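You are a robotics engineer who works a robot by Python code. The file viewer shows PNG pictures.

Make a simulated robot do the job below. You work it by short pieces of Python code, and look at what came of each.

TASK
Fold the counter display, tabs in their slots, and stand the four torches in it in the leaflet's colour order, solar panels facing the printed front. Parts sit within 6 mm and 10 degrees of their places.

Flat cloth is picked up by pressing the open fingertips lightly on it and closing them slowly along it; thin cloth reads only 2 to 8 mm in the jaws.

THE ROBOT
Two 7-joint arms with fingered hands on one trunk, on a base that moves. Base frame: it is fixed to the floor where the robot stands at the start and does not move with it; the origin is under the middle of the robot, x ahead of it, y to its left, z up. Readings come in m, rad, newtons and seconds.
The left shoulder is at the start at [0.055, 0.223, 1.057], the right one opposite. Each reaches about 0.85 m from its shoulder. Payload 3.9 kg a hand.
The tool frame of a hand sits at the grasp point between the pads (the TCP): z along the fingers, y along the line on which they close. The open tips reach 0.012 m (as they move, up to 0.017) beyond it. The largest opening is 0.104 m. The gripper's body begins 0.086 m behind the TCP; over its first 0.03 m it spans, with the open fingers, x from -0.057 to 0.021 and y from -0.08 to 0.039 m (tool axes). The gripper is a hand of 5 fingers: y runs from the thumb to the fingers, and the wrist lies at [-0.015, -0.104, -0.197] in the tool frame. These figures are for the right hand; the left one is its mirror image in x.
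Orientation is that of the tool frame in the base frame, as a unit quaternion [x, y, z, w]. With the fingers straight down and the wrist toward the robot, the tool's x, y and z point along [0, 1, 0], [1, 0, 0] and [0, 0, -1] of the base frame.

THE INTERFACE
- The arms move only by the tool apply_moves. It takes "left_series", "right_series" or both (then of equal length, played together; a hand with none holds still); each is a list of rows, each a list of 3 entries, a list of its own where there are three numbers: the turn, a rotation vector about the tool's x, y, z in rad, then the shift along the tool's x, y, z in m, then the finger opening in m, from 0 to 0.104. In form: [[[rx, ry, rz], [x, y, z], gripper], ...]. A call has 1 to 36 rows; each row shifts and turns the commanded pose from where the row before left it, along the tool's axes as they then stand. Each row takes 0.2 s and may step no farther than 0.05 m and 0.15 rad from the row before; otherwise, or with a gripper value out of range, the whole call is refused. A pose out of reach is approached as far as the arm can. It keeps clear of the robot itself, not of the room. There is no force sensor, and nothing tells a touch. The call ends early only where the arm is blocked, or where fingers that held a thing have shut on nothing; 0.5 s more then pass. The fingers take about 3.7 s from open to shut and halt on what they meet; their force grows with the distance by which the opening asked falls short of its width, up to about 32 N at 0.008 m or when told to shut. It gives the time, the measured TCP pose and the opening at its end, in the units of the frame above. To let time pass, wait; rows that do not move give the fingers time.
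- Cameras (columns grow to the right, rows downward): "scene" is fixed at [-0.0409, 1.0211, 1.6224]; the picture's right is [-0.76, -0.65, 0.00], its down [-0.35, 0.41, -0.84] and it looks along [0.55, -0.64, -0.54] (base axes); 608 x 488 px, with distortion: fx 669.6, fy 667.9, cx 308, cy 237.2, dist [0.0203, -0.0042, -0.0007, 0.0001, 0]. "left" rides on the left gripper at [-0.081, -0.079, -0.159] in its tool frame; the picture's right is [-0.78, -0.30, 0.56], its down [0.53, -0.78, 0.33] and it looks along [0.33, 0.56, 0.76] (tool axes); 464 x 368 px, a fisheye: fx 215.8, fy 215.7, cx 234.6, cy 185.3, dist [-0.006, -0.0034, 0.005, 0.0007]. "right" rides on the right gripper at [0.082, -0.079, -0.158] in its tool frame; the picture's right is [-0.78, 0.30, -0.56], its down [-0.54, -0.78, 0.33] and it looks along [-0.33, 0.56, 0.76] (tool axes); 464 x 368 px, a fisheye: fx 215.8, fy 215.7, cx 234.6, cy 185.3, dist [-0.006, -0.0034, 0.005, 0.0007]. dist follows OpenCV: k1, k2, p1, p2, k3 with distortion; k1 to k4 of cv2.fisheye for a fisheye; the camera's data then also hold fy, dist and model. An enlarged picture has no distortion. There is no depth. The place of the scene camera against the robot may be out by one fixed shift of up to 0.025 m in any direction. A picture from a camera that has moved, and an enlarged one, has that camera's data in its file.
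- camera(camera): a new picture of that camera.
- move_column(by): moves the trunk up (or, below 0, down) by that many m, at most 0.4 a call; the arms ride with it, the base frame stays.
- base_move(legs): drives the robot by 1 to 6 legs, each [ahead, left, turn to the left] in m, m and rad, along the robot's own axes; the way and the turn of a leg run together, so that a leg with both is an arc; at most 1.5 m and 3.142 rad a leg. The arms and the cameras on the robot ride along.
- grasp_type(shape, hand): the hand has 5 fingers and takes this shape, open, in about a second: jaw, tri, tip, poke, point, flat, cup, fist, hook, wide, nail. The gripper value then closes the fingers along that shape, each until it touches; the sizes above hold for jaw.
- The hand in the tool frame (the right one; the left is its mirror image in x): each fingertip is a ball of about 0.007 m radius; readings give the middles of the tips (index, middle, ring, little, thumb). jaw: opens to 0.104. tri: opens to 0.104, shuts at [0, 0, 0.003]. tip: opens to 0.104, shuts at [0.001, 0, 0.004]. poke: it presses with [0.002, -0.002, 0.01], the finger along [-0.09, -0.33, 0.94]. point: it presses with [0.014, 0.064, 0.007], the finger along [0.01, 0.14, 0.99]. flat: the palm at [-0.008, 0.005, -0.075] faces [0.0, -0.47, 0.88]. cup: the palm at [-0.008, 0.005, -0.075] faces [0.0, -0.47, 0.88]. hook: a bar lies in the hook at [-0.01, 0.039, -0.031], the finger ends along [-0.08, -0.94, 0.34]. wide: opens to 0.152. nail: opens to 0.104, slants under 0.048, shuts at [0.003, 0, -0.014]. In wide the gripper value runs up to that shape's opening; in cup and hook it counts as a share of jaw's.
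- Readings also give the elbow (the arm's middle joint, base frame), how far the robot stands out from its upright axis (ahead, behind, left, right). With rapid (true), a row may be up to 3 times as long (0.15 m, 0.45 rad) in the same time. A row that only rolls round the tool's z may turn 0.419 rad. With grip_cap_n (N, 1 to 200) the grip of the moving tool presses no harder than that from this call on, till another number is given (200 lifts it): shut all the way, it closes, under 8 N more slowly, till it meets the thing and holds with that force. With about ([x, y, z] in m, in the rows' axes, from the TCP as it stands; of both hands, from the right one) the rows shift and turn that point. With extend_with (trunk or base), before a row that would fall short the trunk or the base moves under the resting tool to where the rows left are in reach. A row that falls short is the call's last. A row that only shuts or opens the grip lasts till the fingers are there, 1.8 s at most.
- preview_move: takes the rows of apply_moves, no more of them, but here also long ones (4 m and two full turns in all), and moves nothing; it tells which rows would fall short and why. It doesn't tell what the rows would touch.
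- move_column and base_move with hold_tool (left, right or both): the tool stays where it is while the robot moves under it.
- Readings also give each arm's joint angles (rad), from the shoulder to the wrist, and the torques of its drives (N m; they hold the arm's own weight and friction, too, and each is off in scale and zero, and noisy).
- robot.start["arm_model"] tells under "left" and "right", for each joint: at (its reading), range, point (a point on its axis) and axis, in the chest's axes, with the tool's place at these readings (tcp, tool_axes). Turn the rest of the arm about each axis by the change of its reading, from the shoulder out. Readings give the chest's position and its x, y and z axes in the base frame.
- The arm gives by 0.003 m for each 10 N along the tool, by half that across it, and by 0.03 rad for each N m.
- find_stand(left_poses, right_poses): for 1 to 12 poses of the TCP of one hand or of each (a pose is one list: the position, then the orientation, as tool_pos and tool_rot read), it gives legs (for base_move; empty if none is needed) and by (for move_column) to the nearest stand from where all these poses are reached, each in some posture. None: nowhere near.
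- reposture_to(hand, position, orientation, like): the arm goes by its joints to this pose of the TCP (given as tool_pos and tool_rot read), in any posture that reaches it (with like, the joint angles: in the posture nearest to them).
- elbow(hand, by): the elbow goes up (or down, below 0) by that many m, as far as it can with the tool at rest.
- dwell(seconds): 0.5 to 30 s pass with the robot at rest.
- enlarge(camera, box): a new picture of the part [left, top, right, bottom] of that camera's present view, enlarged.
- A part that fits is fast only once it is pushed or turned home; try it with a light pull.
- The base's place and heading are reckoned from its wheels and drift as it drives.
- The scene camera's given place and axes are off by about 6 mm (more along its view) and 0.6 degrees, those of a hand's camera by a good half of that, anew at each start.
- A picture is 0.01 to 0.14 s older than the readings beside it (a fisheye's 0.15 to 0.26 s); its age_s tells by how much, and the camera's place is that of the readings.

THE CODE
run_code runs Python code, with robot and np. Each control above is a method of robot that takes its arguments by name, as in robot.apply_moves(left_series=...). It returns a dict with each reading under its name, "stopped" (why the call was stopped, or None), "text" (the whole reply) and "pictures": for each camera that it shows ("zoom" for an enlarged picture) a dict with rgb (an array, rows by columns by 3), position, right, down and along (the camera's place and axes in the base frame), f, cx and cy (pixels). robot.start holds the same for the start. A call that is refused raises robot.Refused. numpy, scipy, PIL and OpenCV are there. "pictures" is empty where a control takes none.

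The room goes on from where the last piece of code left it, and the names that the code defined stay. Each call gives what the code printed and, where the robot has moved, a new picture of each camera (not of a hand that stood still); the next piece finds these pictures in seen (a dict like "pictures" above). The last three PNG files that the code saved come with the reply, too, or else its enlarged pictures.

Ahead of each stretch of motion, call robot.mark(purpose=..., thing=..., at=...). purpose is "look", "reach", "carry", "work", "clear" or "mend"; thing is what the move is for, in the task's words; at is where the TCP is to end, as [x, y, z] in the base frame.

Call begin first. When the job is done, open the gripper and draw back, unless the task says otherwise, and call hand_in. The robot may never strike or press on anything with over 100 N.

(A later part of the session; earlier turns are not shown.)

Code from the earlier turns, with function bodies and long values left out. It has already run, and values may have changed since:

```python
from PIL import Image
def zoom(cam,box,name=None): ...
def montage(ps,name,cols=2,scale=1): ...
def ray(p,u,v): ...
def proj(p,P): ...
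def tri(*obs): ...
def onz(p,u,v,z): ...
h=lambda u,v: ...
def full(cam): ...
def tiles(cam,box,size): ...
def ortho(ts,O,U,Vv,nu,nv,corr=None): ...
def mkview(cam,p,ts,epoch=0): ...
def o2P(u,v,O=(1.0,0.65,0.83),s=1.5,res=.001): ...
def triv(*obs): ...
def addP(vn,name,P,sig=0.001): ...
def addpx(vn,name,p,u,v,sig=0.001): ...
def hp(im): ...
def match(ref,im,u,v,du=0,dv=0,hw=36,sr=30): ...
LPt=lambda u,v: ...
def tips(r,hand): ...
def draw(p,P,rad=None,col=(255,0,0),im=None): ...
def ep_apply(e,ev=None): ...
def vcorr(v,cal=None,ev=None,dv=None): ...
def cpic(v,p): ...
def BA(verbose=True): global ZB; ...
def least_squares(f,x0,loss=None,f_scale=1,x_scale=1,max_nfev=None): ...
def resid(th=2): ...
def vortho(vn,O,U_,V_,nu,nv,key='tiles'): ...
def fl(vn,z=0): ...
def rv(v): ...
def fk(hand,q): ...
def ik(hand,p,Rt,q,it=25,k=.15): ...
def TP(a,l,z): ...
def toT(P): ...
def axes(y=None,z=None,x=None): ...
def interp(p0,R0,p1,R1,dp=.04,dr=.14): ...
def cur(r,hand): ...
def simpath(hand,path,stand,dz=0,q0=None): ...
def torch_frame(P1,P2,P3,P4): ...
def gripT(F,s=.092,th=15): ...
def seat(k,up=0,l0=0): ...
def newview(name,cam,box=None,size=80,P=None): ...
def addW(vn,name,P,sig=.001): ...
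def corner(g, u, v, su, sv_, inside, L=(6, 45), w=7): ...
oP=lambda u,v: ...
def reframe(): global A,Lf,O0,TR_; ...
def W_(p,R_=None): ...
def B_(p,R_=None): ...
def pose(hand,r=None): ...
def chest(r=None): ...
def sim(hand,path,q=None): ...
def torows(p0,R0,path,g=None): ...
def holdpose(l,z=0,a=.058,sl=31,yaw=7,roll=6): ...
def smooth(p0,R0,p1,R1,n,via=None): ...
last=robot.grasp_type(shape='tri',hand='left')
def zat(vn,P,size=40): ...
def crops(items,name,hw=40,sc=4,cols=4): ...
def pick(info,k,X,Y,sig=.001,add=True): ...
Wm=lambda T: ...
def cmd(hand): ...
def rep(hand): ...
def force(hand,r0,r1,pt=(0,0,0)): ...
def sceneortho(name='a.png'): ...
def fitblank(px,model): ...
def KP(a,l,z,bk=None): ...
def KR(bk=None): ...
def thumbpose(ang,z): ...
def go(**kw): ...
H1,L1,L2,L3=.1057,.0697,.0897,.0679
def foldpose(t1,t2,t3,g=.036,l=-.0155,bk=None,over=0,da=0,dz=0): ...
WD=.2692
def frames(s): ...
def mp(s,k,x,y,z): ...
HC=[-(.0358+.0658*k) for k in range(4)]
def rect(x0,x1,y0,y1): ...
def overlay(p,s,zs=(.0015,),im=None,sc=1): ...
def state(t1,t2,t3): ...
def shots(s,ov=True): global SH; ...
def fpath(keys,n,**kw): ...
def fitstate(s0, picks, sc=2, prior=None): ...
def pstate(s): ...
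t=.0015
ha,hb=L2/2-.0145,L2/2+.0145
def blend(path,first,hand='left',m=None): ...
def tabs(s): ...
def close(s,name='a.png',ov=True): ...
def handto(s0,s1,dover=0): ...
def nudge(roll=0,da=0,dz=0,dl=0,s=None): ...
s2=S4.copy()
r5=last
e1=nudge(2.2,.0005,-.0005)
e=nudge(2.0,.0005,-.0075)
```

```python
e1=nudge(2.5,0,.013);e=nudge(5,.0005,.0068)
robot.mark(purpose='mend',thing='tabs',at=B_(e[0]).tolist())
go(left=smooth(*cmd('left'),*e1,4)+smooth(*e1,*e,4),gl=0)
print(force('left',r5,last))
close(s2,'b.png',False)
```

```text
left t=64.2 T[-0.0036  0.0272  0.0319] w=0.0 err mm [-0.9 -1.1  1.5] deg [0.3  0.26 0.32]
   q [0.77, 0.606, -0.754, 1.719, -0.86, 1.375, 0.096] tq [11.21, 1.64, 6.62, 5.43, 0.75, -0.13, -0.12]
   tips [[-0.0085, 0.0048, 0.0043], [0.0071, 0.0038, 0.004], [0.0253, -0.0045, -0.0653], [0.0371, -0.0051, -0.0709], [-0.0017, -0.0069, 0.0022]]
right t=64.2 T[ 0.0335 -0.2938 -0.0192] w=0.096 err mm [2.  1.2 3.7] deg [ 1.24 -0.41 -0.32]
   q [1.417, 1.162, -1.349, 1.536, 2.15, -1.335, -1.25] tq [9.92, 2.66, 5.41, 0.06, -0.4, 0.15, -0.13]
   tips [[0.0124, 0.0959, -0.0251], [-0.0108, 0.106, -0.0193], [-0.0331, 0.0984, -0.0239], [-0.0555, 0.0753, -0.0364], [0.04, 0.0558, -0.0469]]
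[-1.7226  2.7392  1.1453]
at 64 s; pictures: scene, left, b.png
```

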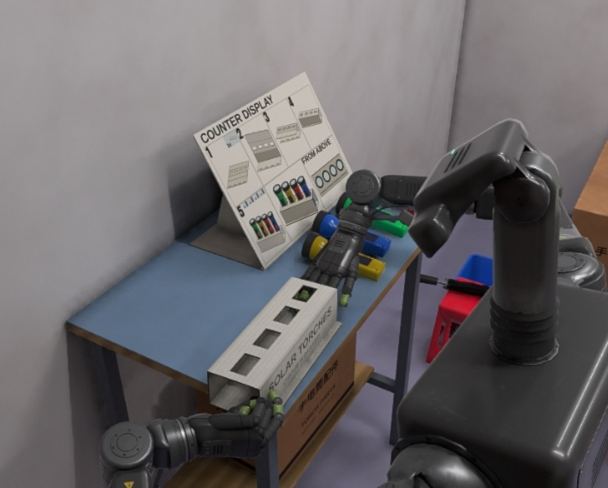

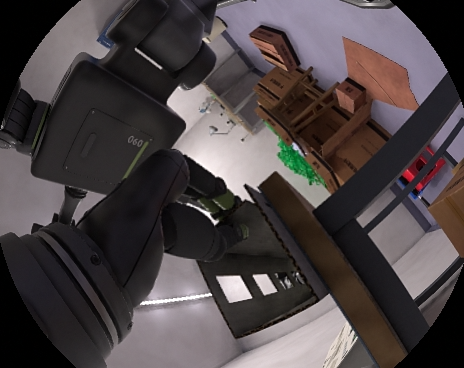

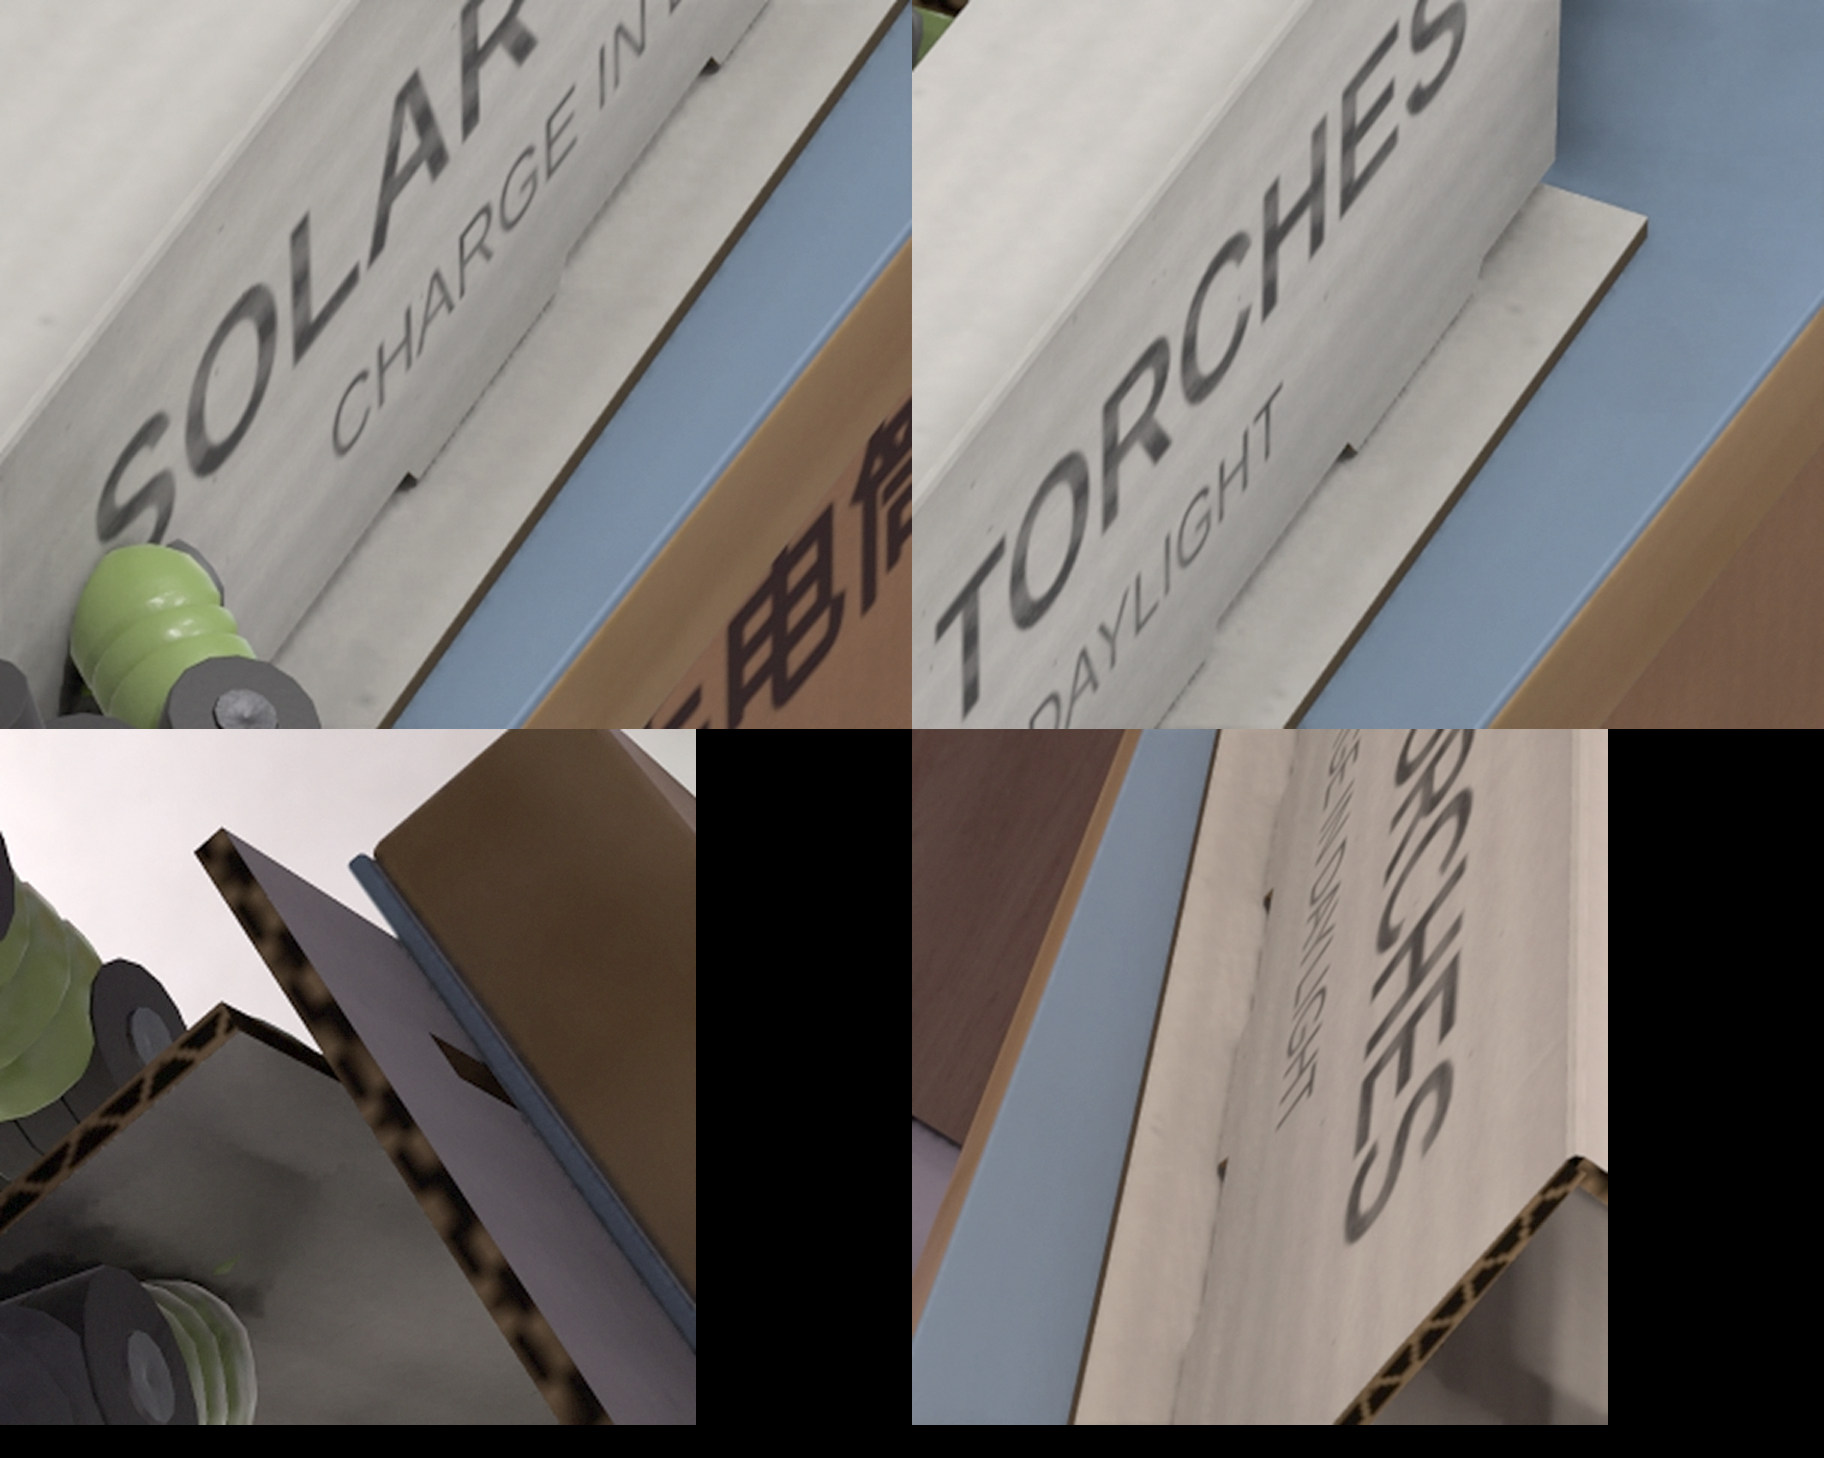

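```python
def shots(s,ov=True,gam=.75):
    global SH
    SH={};P=np.array([mp(s,k,x,y,0) for k,Lk in enumerate([H1,L1,L2,L3]) for x in (0,Lk) for y in (0,-WD)])
    for cam,n in zip(['scene','left','right'],'abc'):
        v=newview('n'+cam,cam);uv=proj(cpic(v,v['pic']),P);H,Wd=v['pic']['rgb'].shape[:2]
        b=[int(max(0,uv[:,0].min()-12)),int(max(0,uv[:,1].min()-12)),int(min(Wd,uv[:,0].max()+12)),int(min(H,uv[:,1].max()+12))]
        if b[2]-b[0]<10 or b[3]-b[1]<10: continue
        p=SH[cam]=cpic(v,zoom(cam,b));p['rgb']=np.clip((p['rgb']/255.)**gam*270,0,255).astype(np.uint8)
        Image.fromarray(overlay(SH[cam],s,zs=(0,) if ov else (),sc=2)).save(n+'.png')
shots(s2,ov=False)
```

```text
at 64 s; pictures: a.png, b.png, c.png
```

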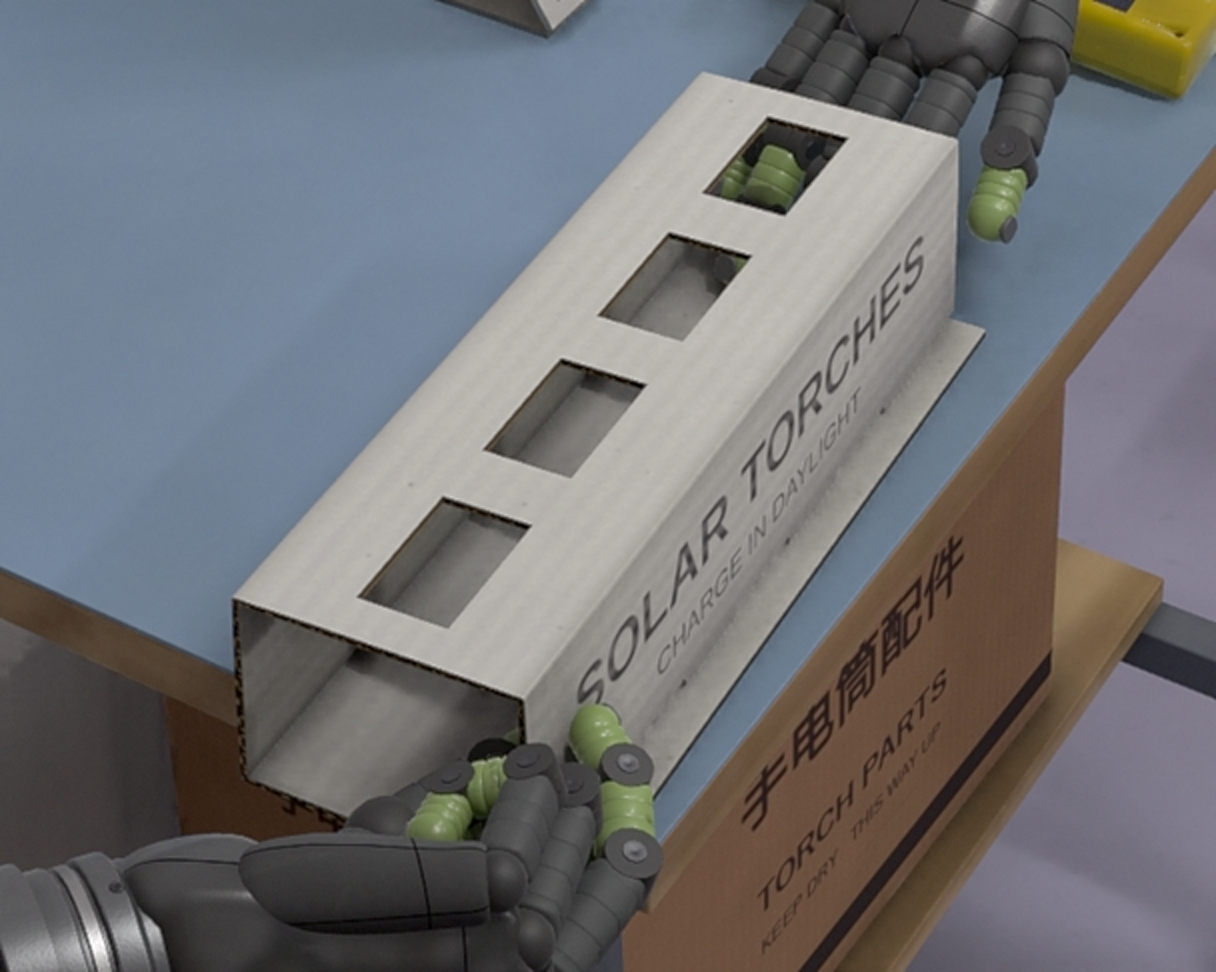

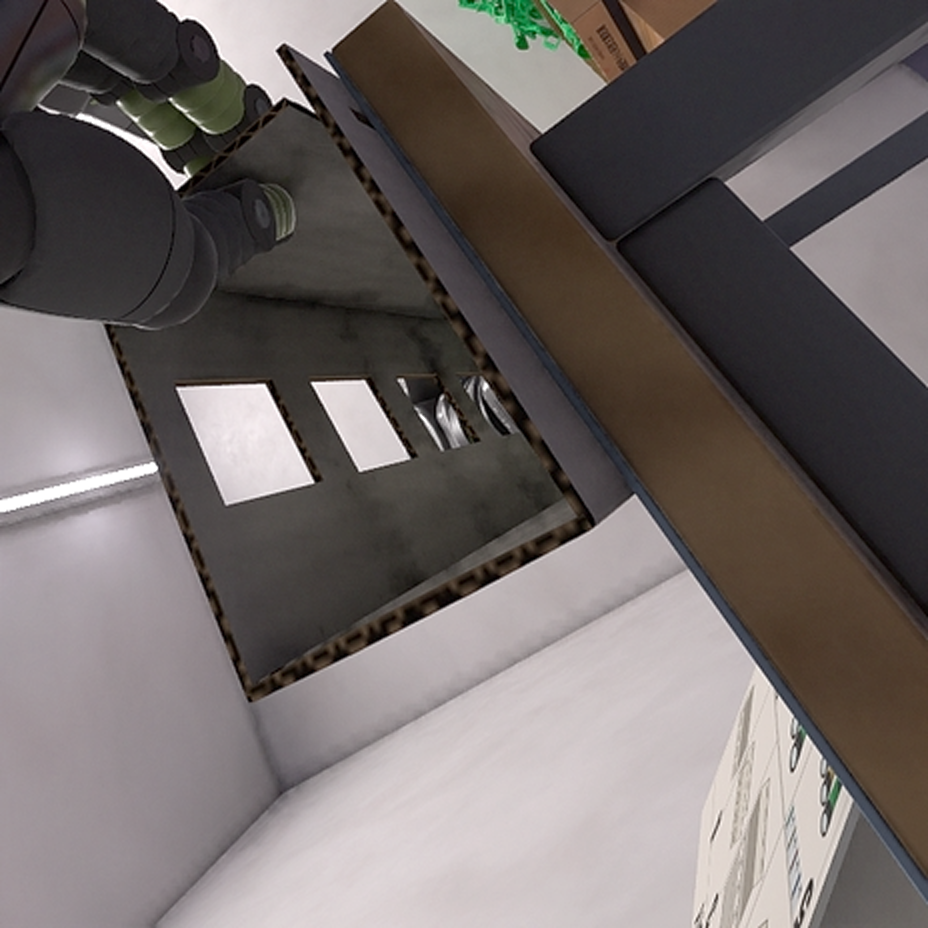

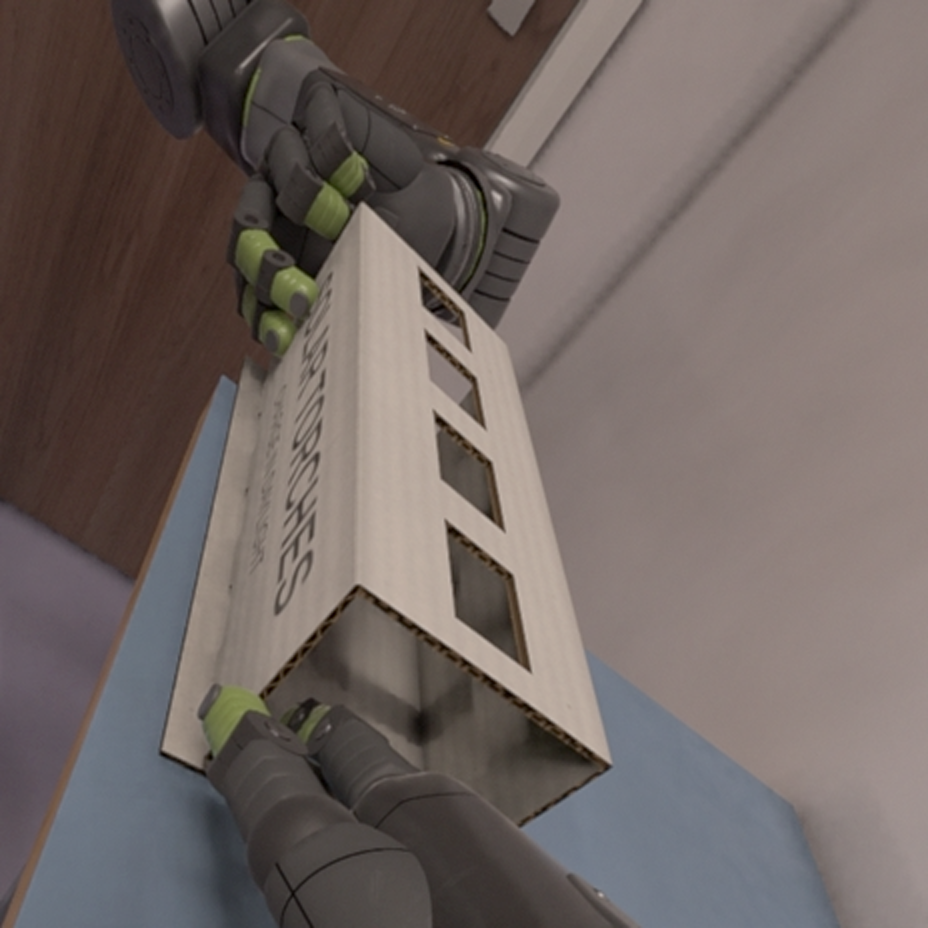

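```python
S5=fitstate(s2,[('scene',0,0,-WD,t,986,329),('scene',2,ha,HC[0]+.0224,-t,358,596),('scene',2,hb,HC[0]-.0224,-t,533,523),('scene',2,ha,HC[3]+.0224,-t,702,192),('scene',2,hb,HC[3]-.0224,-t,849,137),('scene',2,0,0,0,238,603),('scene',3,0,0,0,520,700),('scene',0,H1,0,0,248,779),
('left',3,L3,0,0,287,102),('left',0,0,0,0,280,47),('left',2,0,0,0,254,693),('left',0,H1,0,0,585,520),
('right',0,0,-WD,t,161,749),('right',0,0,0,t,246,356),('right',2,hb,HC[3]+.0224,-t,446,520),('right',2,ha,HC[3]-.0224,-t,532,673),('right',2,0,-WD,0,606,766),('right',3,0,-WD,0,359,590)])
tabs(S5)
```

```text
res mm [1.  0.5 0.8 0.8 0.6 0.5 1.  0.3 0.1 0.6 1.  0.9 0.3 1.1 0.8 0.9 1.2 0.5]
a,l,z mm [-16.1  45.8  -0.3] yaw,pitch,roll [3.16 0.09 0.15] folds [92.3 85.  91.7]
 TCP in front panel [ 40.2 -19.1  -1.1] hand turn vs panel (x along,y hinge,z normal) [-0.2 -9.8 -0.2]
 tab tip: -4.1 mm behind slot middle, 1.5 mm above base top
at 64 s; pictures: none, as the robot has not moved
```

```python
e=nudge(2.5,.003,-.0007)
robot.mark(purpose='mend',thing='tabs',at=B_(e[0]).tolist())
go(left=smooth(*cmd('left'),*e,4),gl=0,show='left')
close(s2,'b.png',False)
```

```text
left t=65.4 T[-0.0004  0.0274  0.0318] w=0.0 err mm [-0.7 -1.1  2.1] deg [0.03 0.1  0.48]
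   q [0.777, 0.607, -0.75, 1.721, -0.883, 1.375, 0.072] tq [10.97, 2.54, 7.06, 6.49, 0.79, -0.43, -0.06]
   tips [[-0.0085, 0.0048, 0.0043], [0.0071, 0.0038, 0.004], [0.0253, -0.0045, -0.0653], [0.0371, -0.0051, -0.0709], [-0.0008, -0.0077, 0.0026]]
at 65 s; pictures: scene, b.png
```

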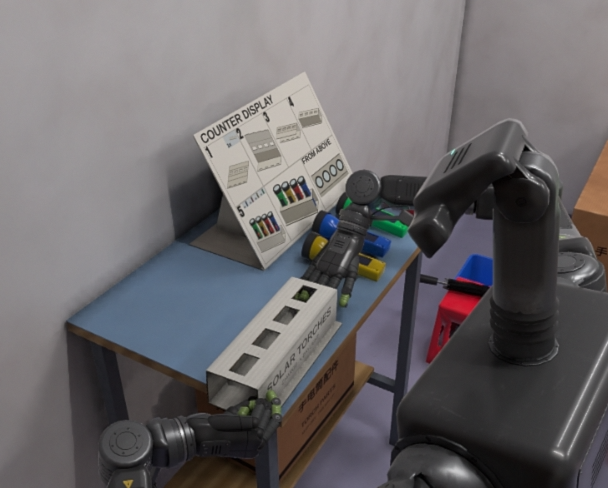

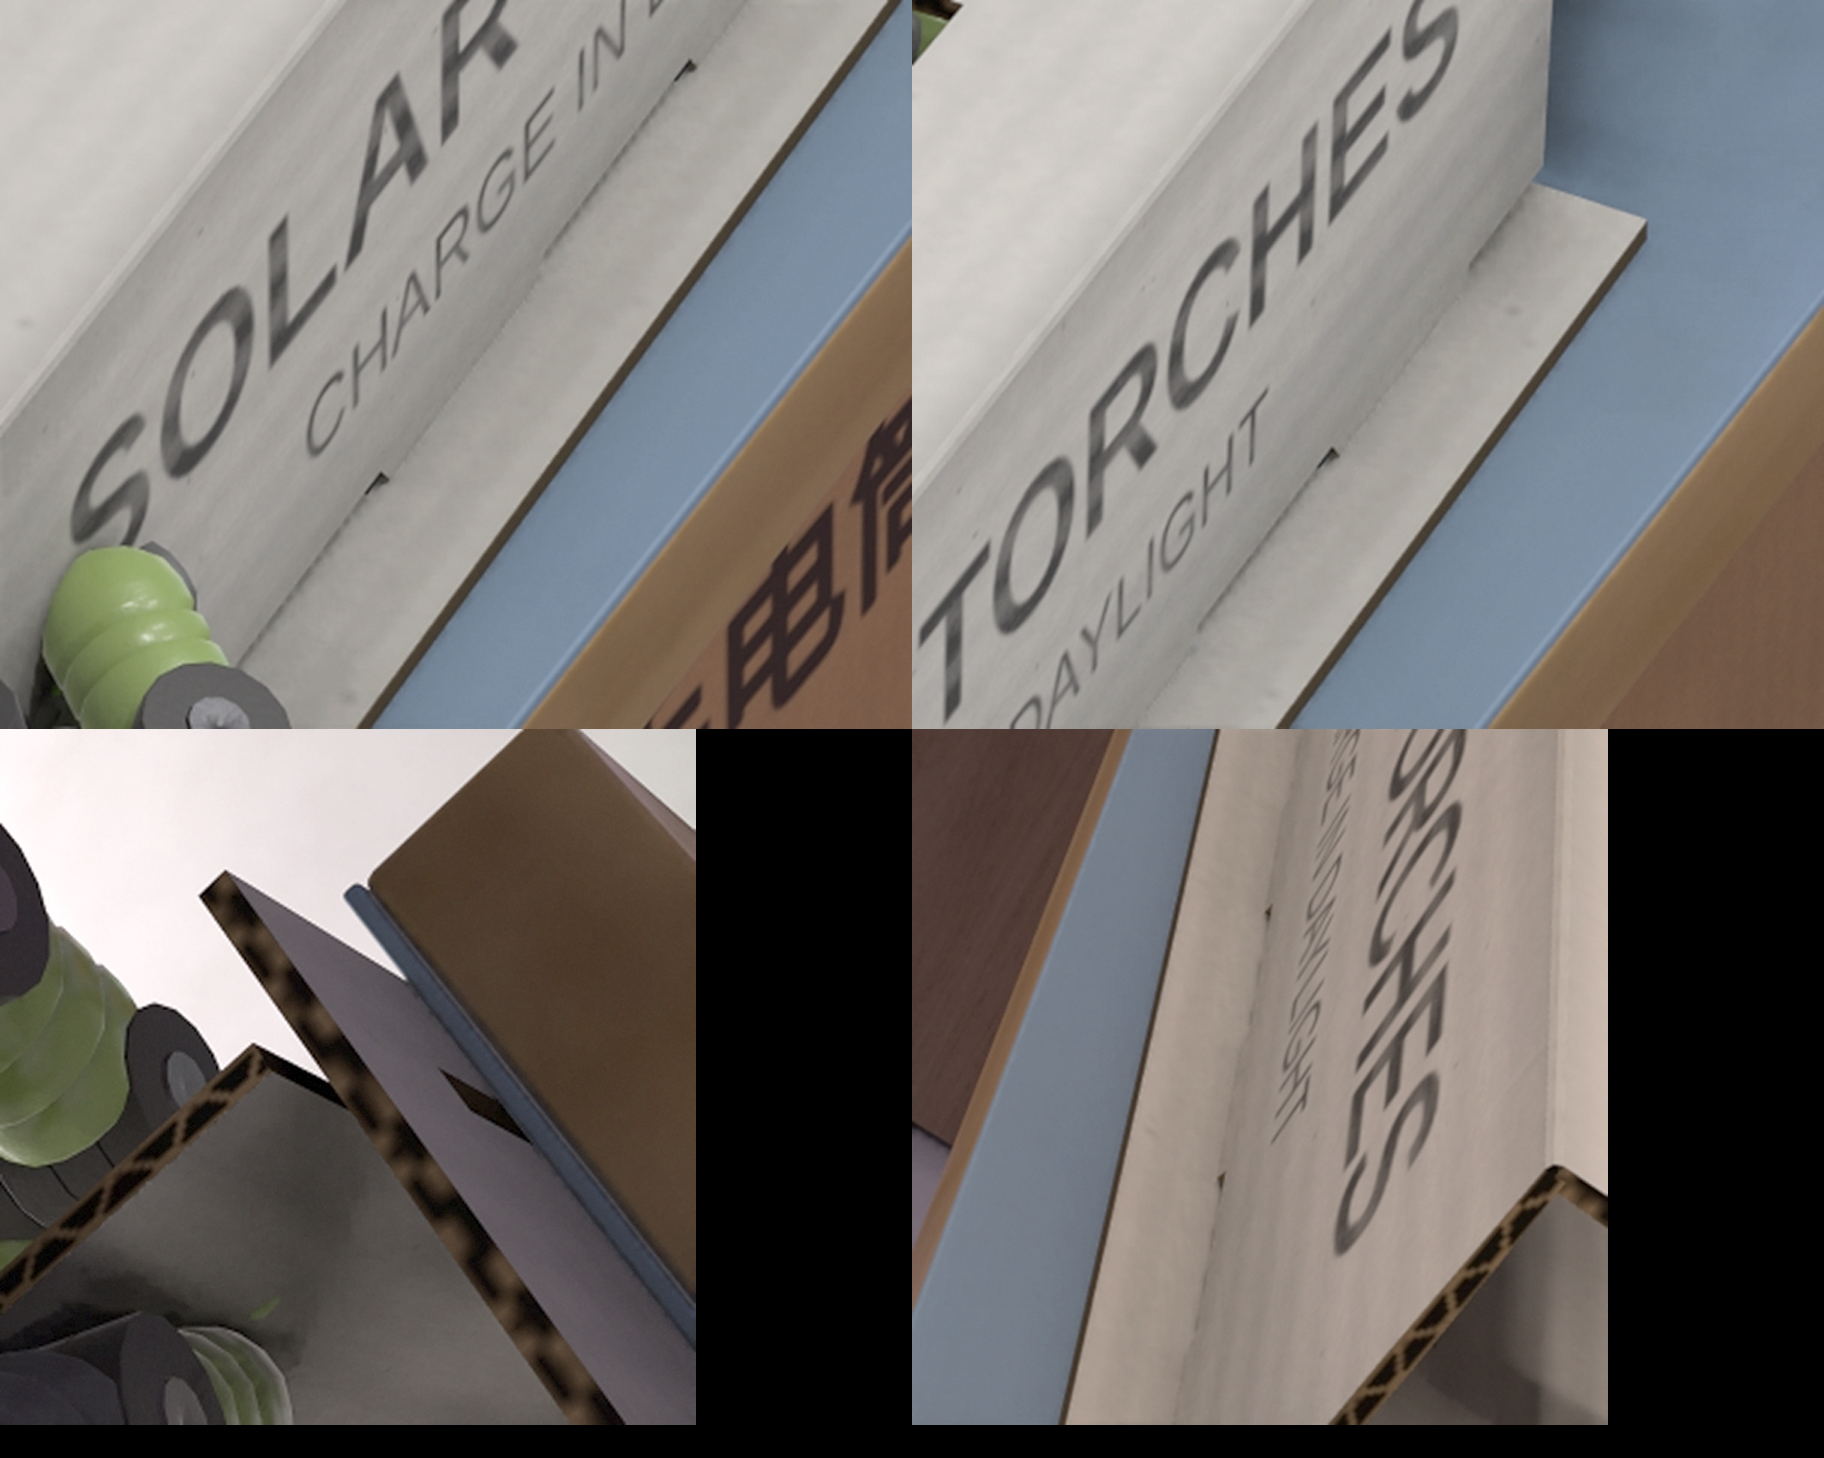

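```python
e=nudge(5.5,0,0)
robot.mark(purpose='mend',thing='tabs',at=B_(e[0]).tolist())
go(left=smooth(*cmd('left'),*e,4),gl=0,show='left')
close(s2,'b.png',False)
```

```text
left t=66.7 T[0.0008 0.0269 0.0312] w=0.0 err mm [ 0.5 -1.6  1.5] deg [0.02 0.06 0.21]
   q [0.789, 0.616, -0.752, 1.744, -0.934, 1.372, 0.028] tq [11.91, 1.96, 6.75, 5.94, 0.78, -0.45, -0.02]
   tips [[-0.01, 0.0063, 0.0044], [0.0078, 0.0014, 0.0041], [0.0253, -0.0045, -0.0653], [0.0371, -0.0051, -0.0709], [-0.0019, -0.0085, 0.0036]]
at 67 s; pictures: scene, left, b.png
```

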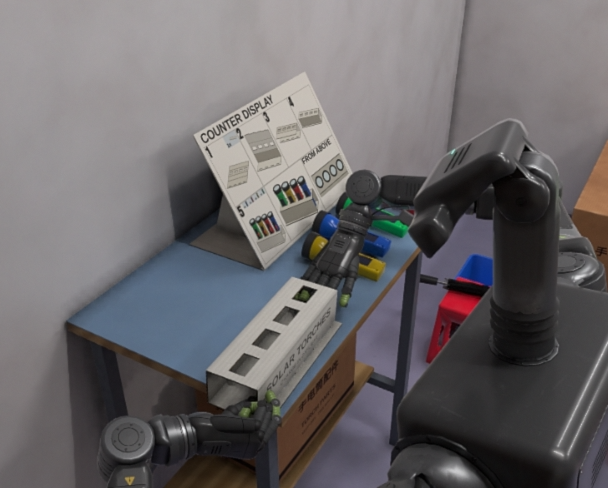

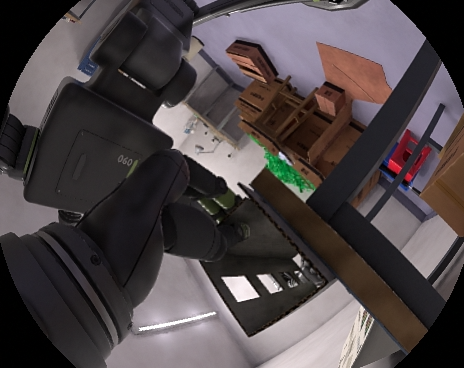

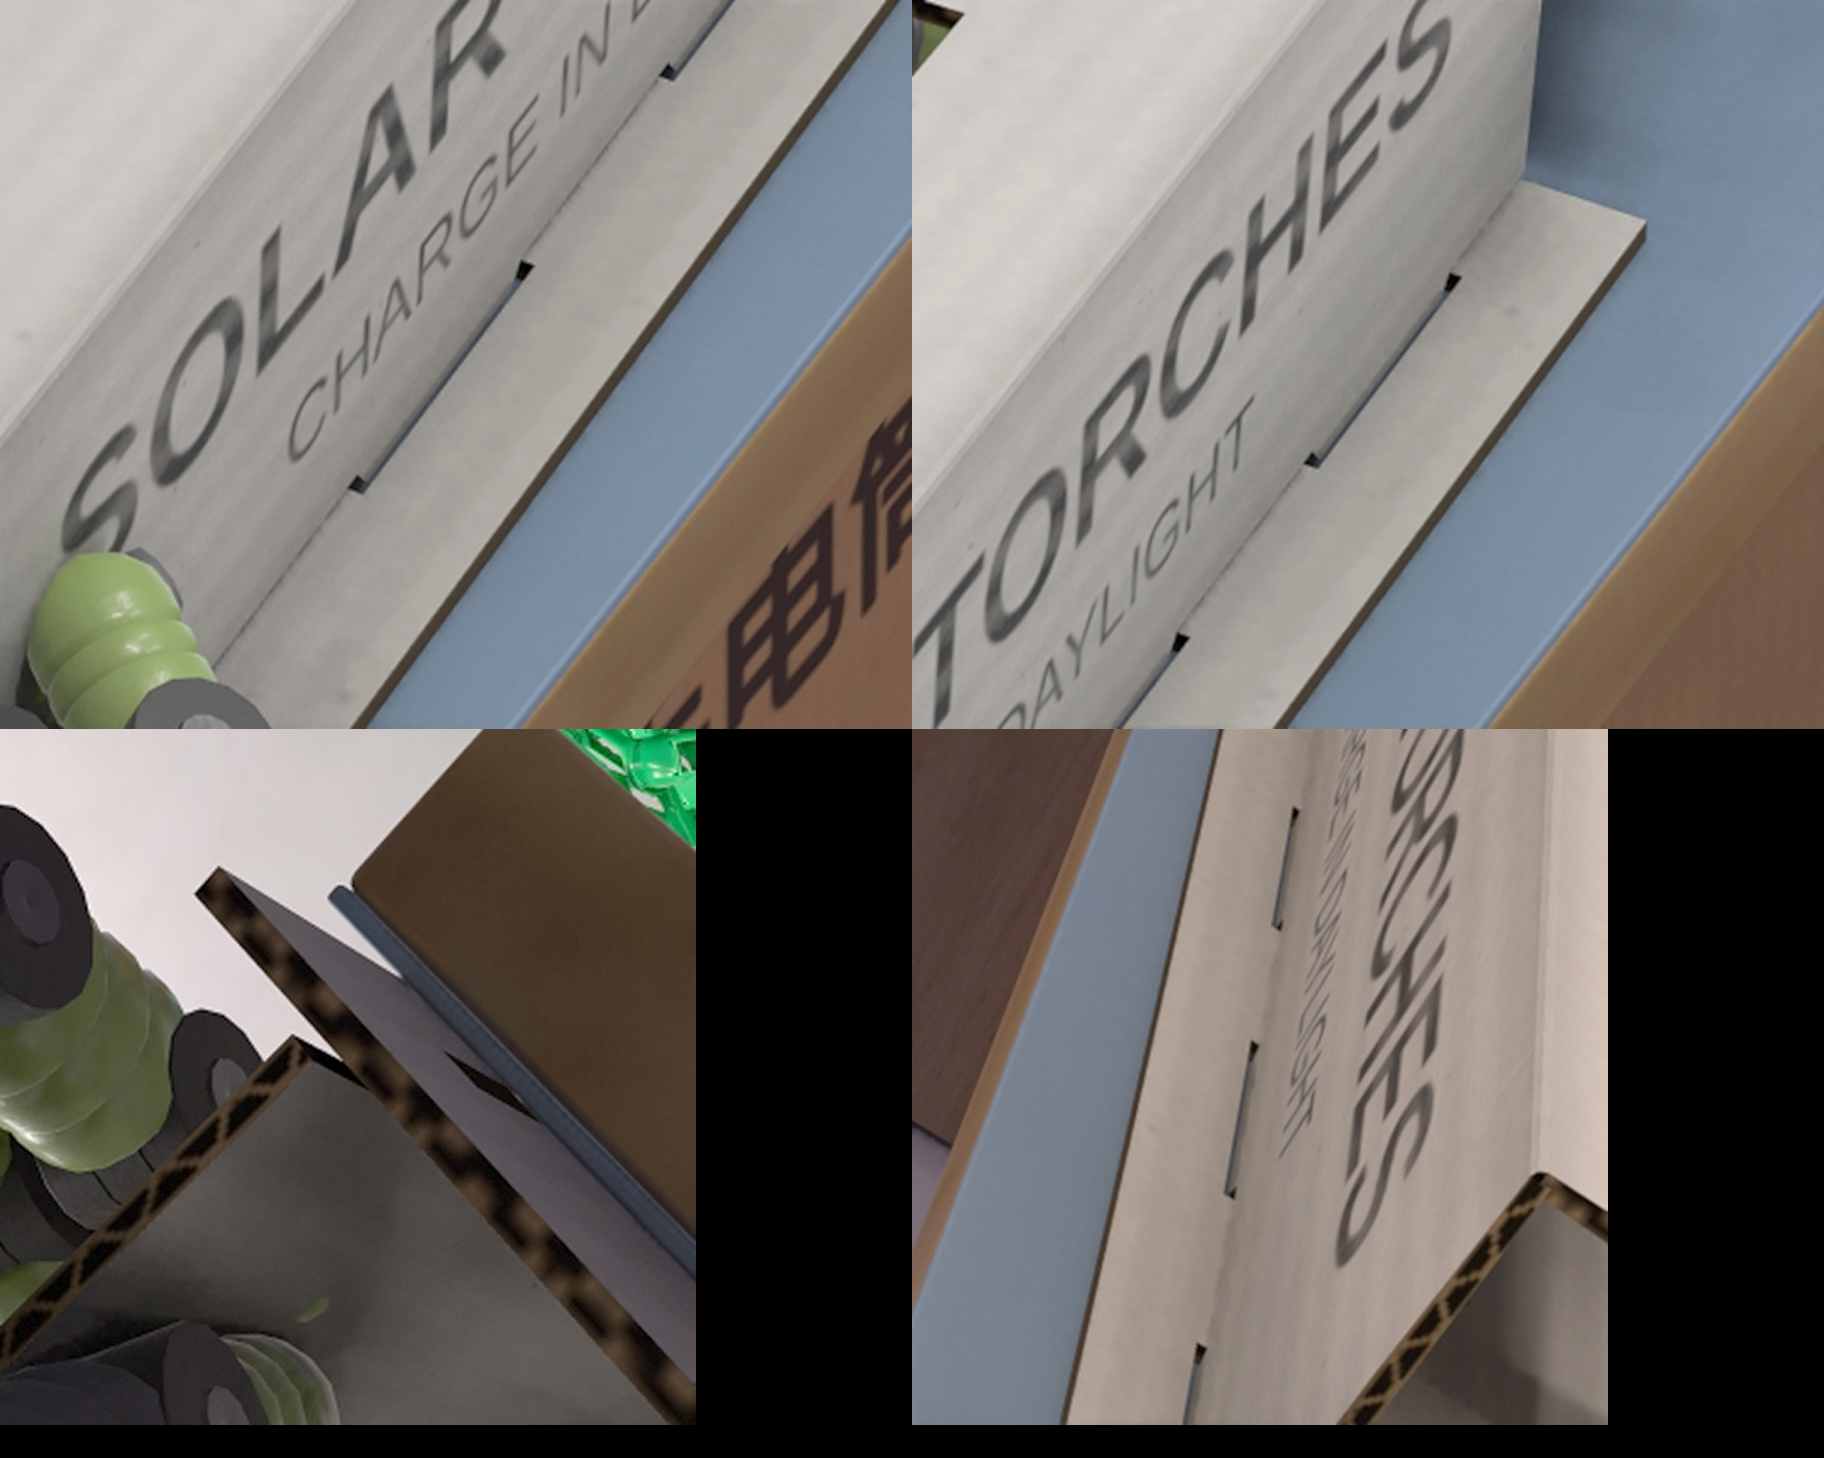

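```python
e1=nudge(0,0,-.0035);e2=nudge(-8,0,-.007);e=nudge(-10,0,-.013)
robot.mark(purpose='work',thing='tabs',at=B_(e[0]).tolist())
go(left=smooth(*cmd('left'),*e1,3)+smooth(*e1,*e2,3)+smooth(*e2,*e,3)+[e],gl=0,show='left')
print(force('left',r5,last))
close(s2,'b.png',False)
```

```text
left t=68.9 T[0.0018 0.0268 0.026 ] w=0.0 err mm [ 1.4 -1.7  9.3] deg [-0.51 -0.41  0.47]
   q [0.763, 0.592, -0.756, 1.676, -0.843, 1.391, 0.072] tq [5.49, 4.32, -0.74, 0.14, -2.35, 0.88, 0.61]
   tips [[-0.0085, 0.0033, 0.0044], [0.0108, 0.0022, 0.0042], [0.0253, -0.0045, -0.0653], [0.0371, -0.0051, -0.0709], [0.001, -0.0083, 0.0026]]
[ 0.2148  3.5445 18.2445]
at 69 s; pictures: scene, left, b.png
```

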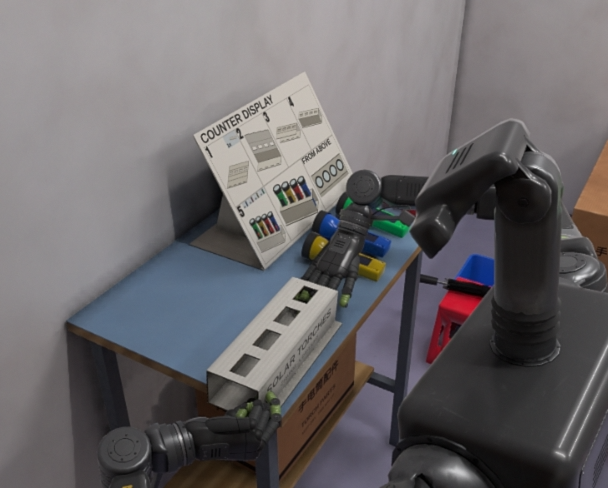

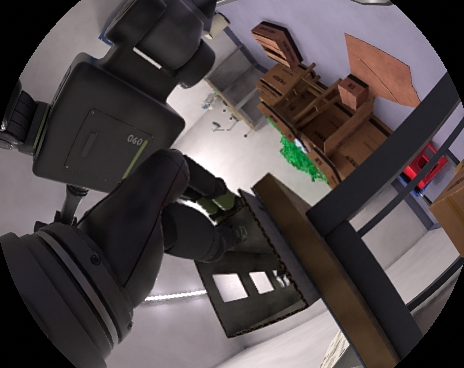

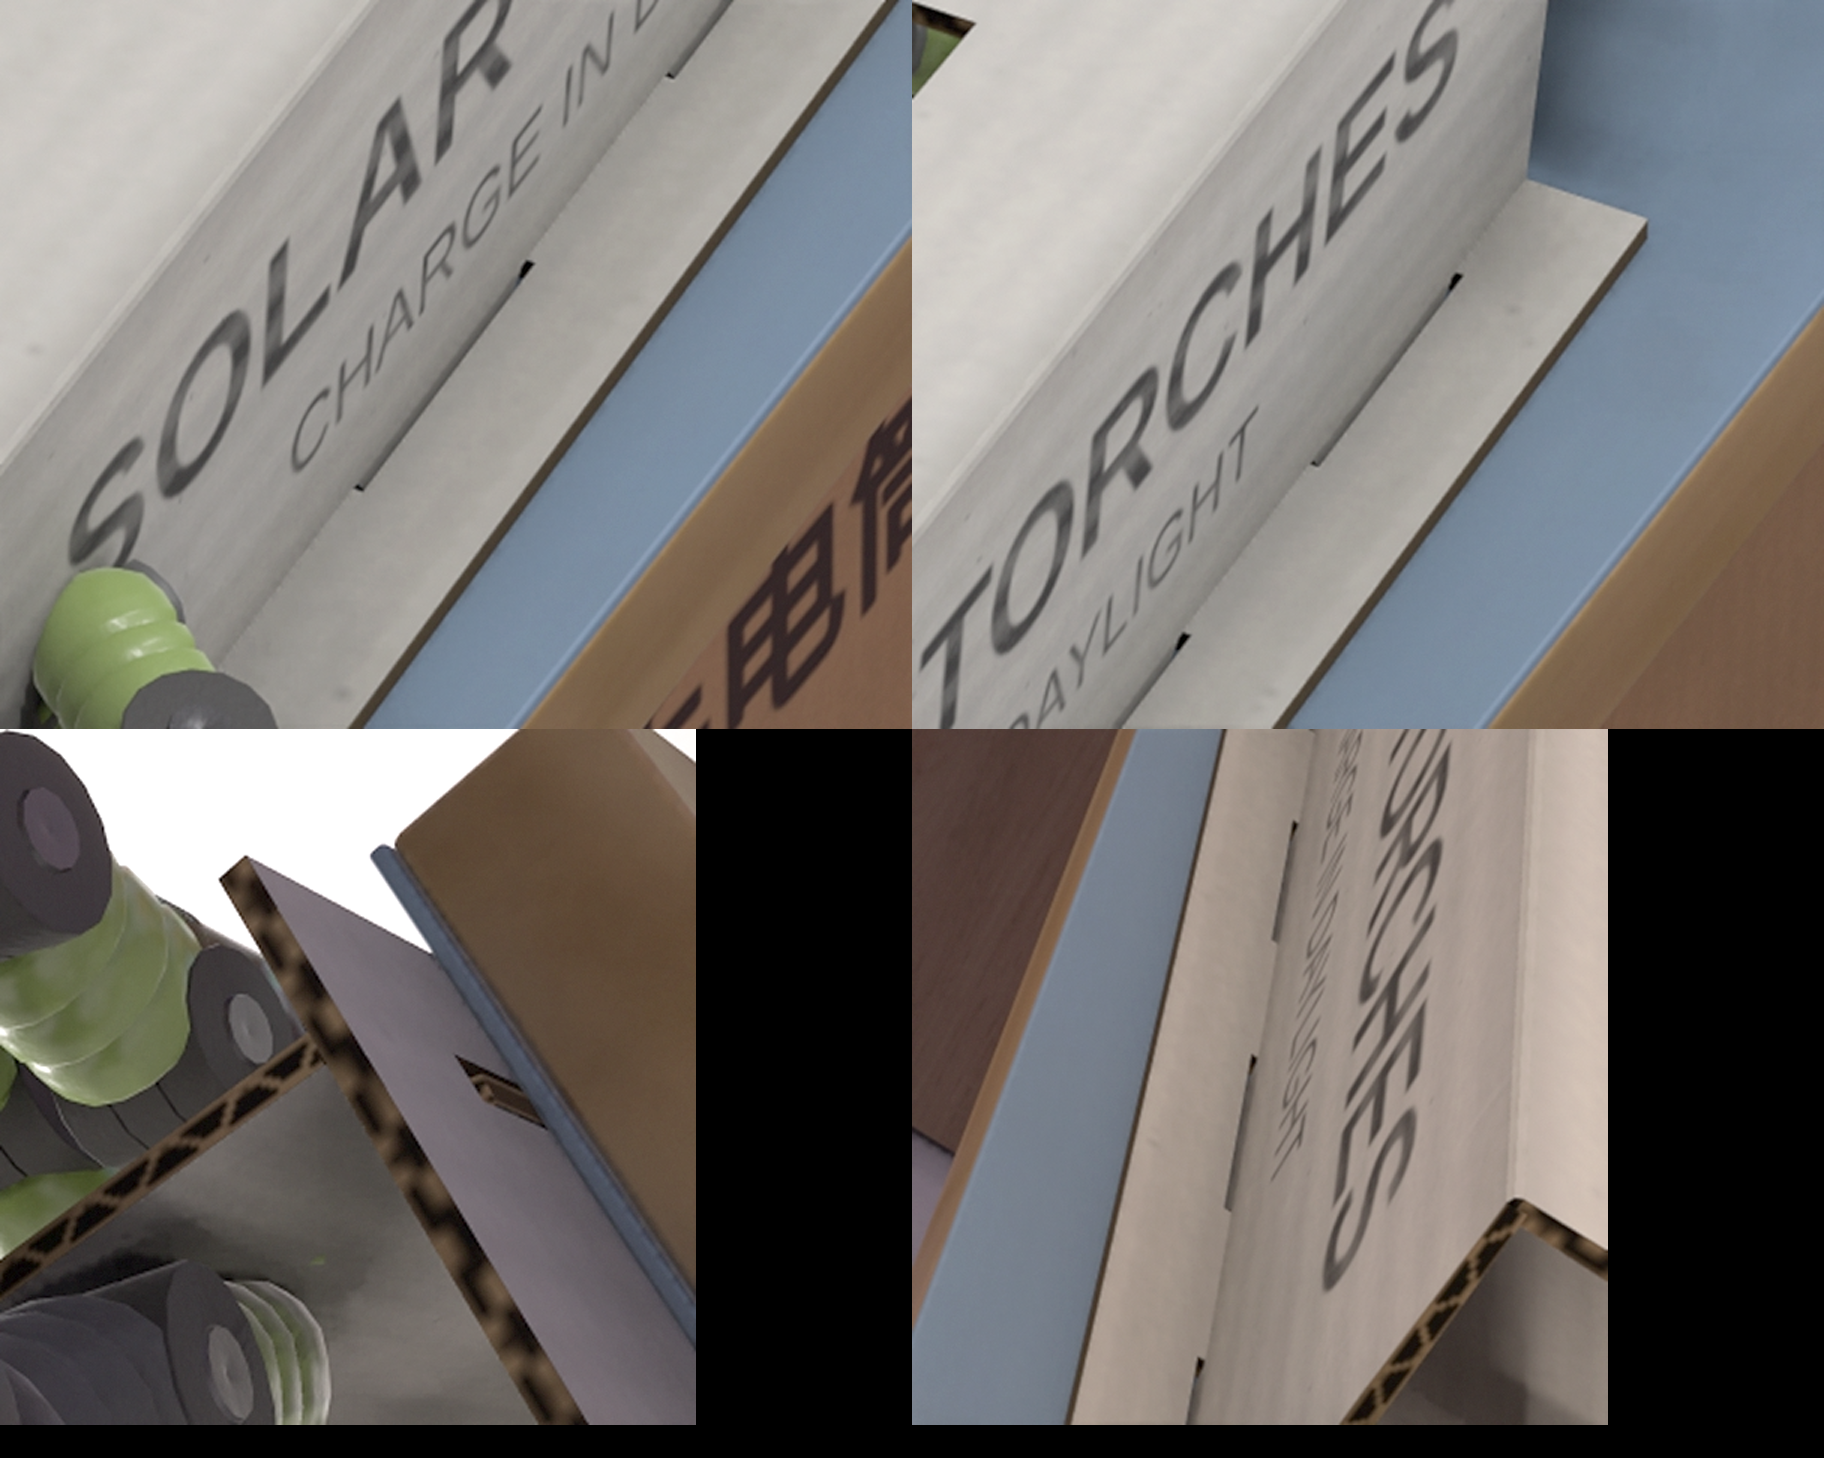

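```python
e=nudge(-2,0,.0102)
robot.mark(purpose='work',thing='tabs',at=B_(e[0]).tolist())
go(left=smooth(*cmd('left'),*e,5),gl=0,show='left')
print(force('left',r5,last))
close(s2,'b.png',False)
```

```text
left t=70.4 T[0.0009 0.0268 0.0276] w=0.0 err mm [ 0.5 -1.7  0.7] deg [-0.13 -0.17  0.29]
   q [0.764, 0.59, -0.756, 1.674, -0.826, 1.395, 0.103] tq [11.15, 2.58, 6.3, 5.61, 0.77, -0.21, 0.05]
   tips [[-0.0085, 0.0033, 0.0044], [0.0089, 0.0028, 0.004], [0.0253, -0.0045, -0.0653], [0.0371, -0.0051, -0.0709], [0.0001, -0.0077, 0.0036]]
[-1.8558  2.5485  1.4008]
at 70 s; pictures: scene, b.png
```

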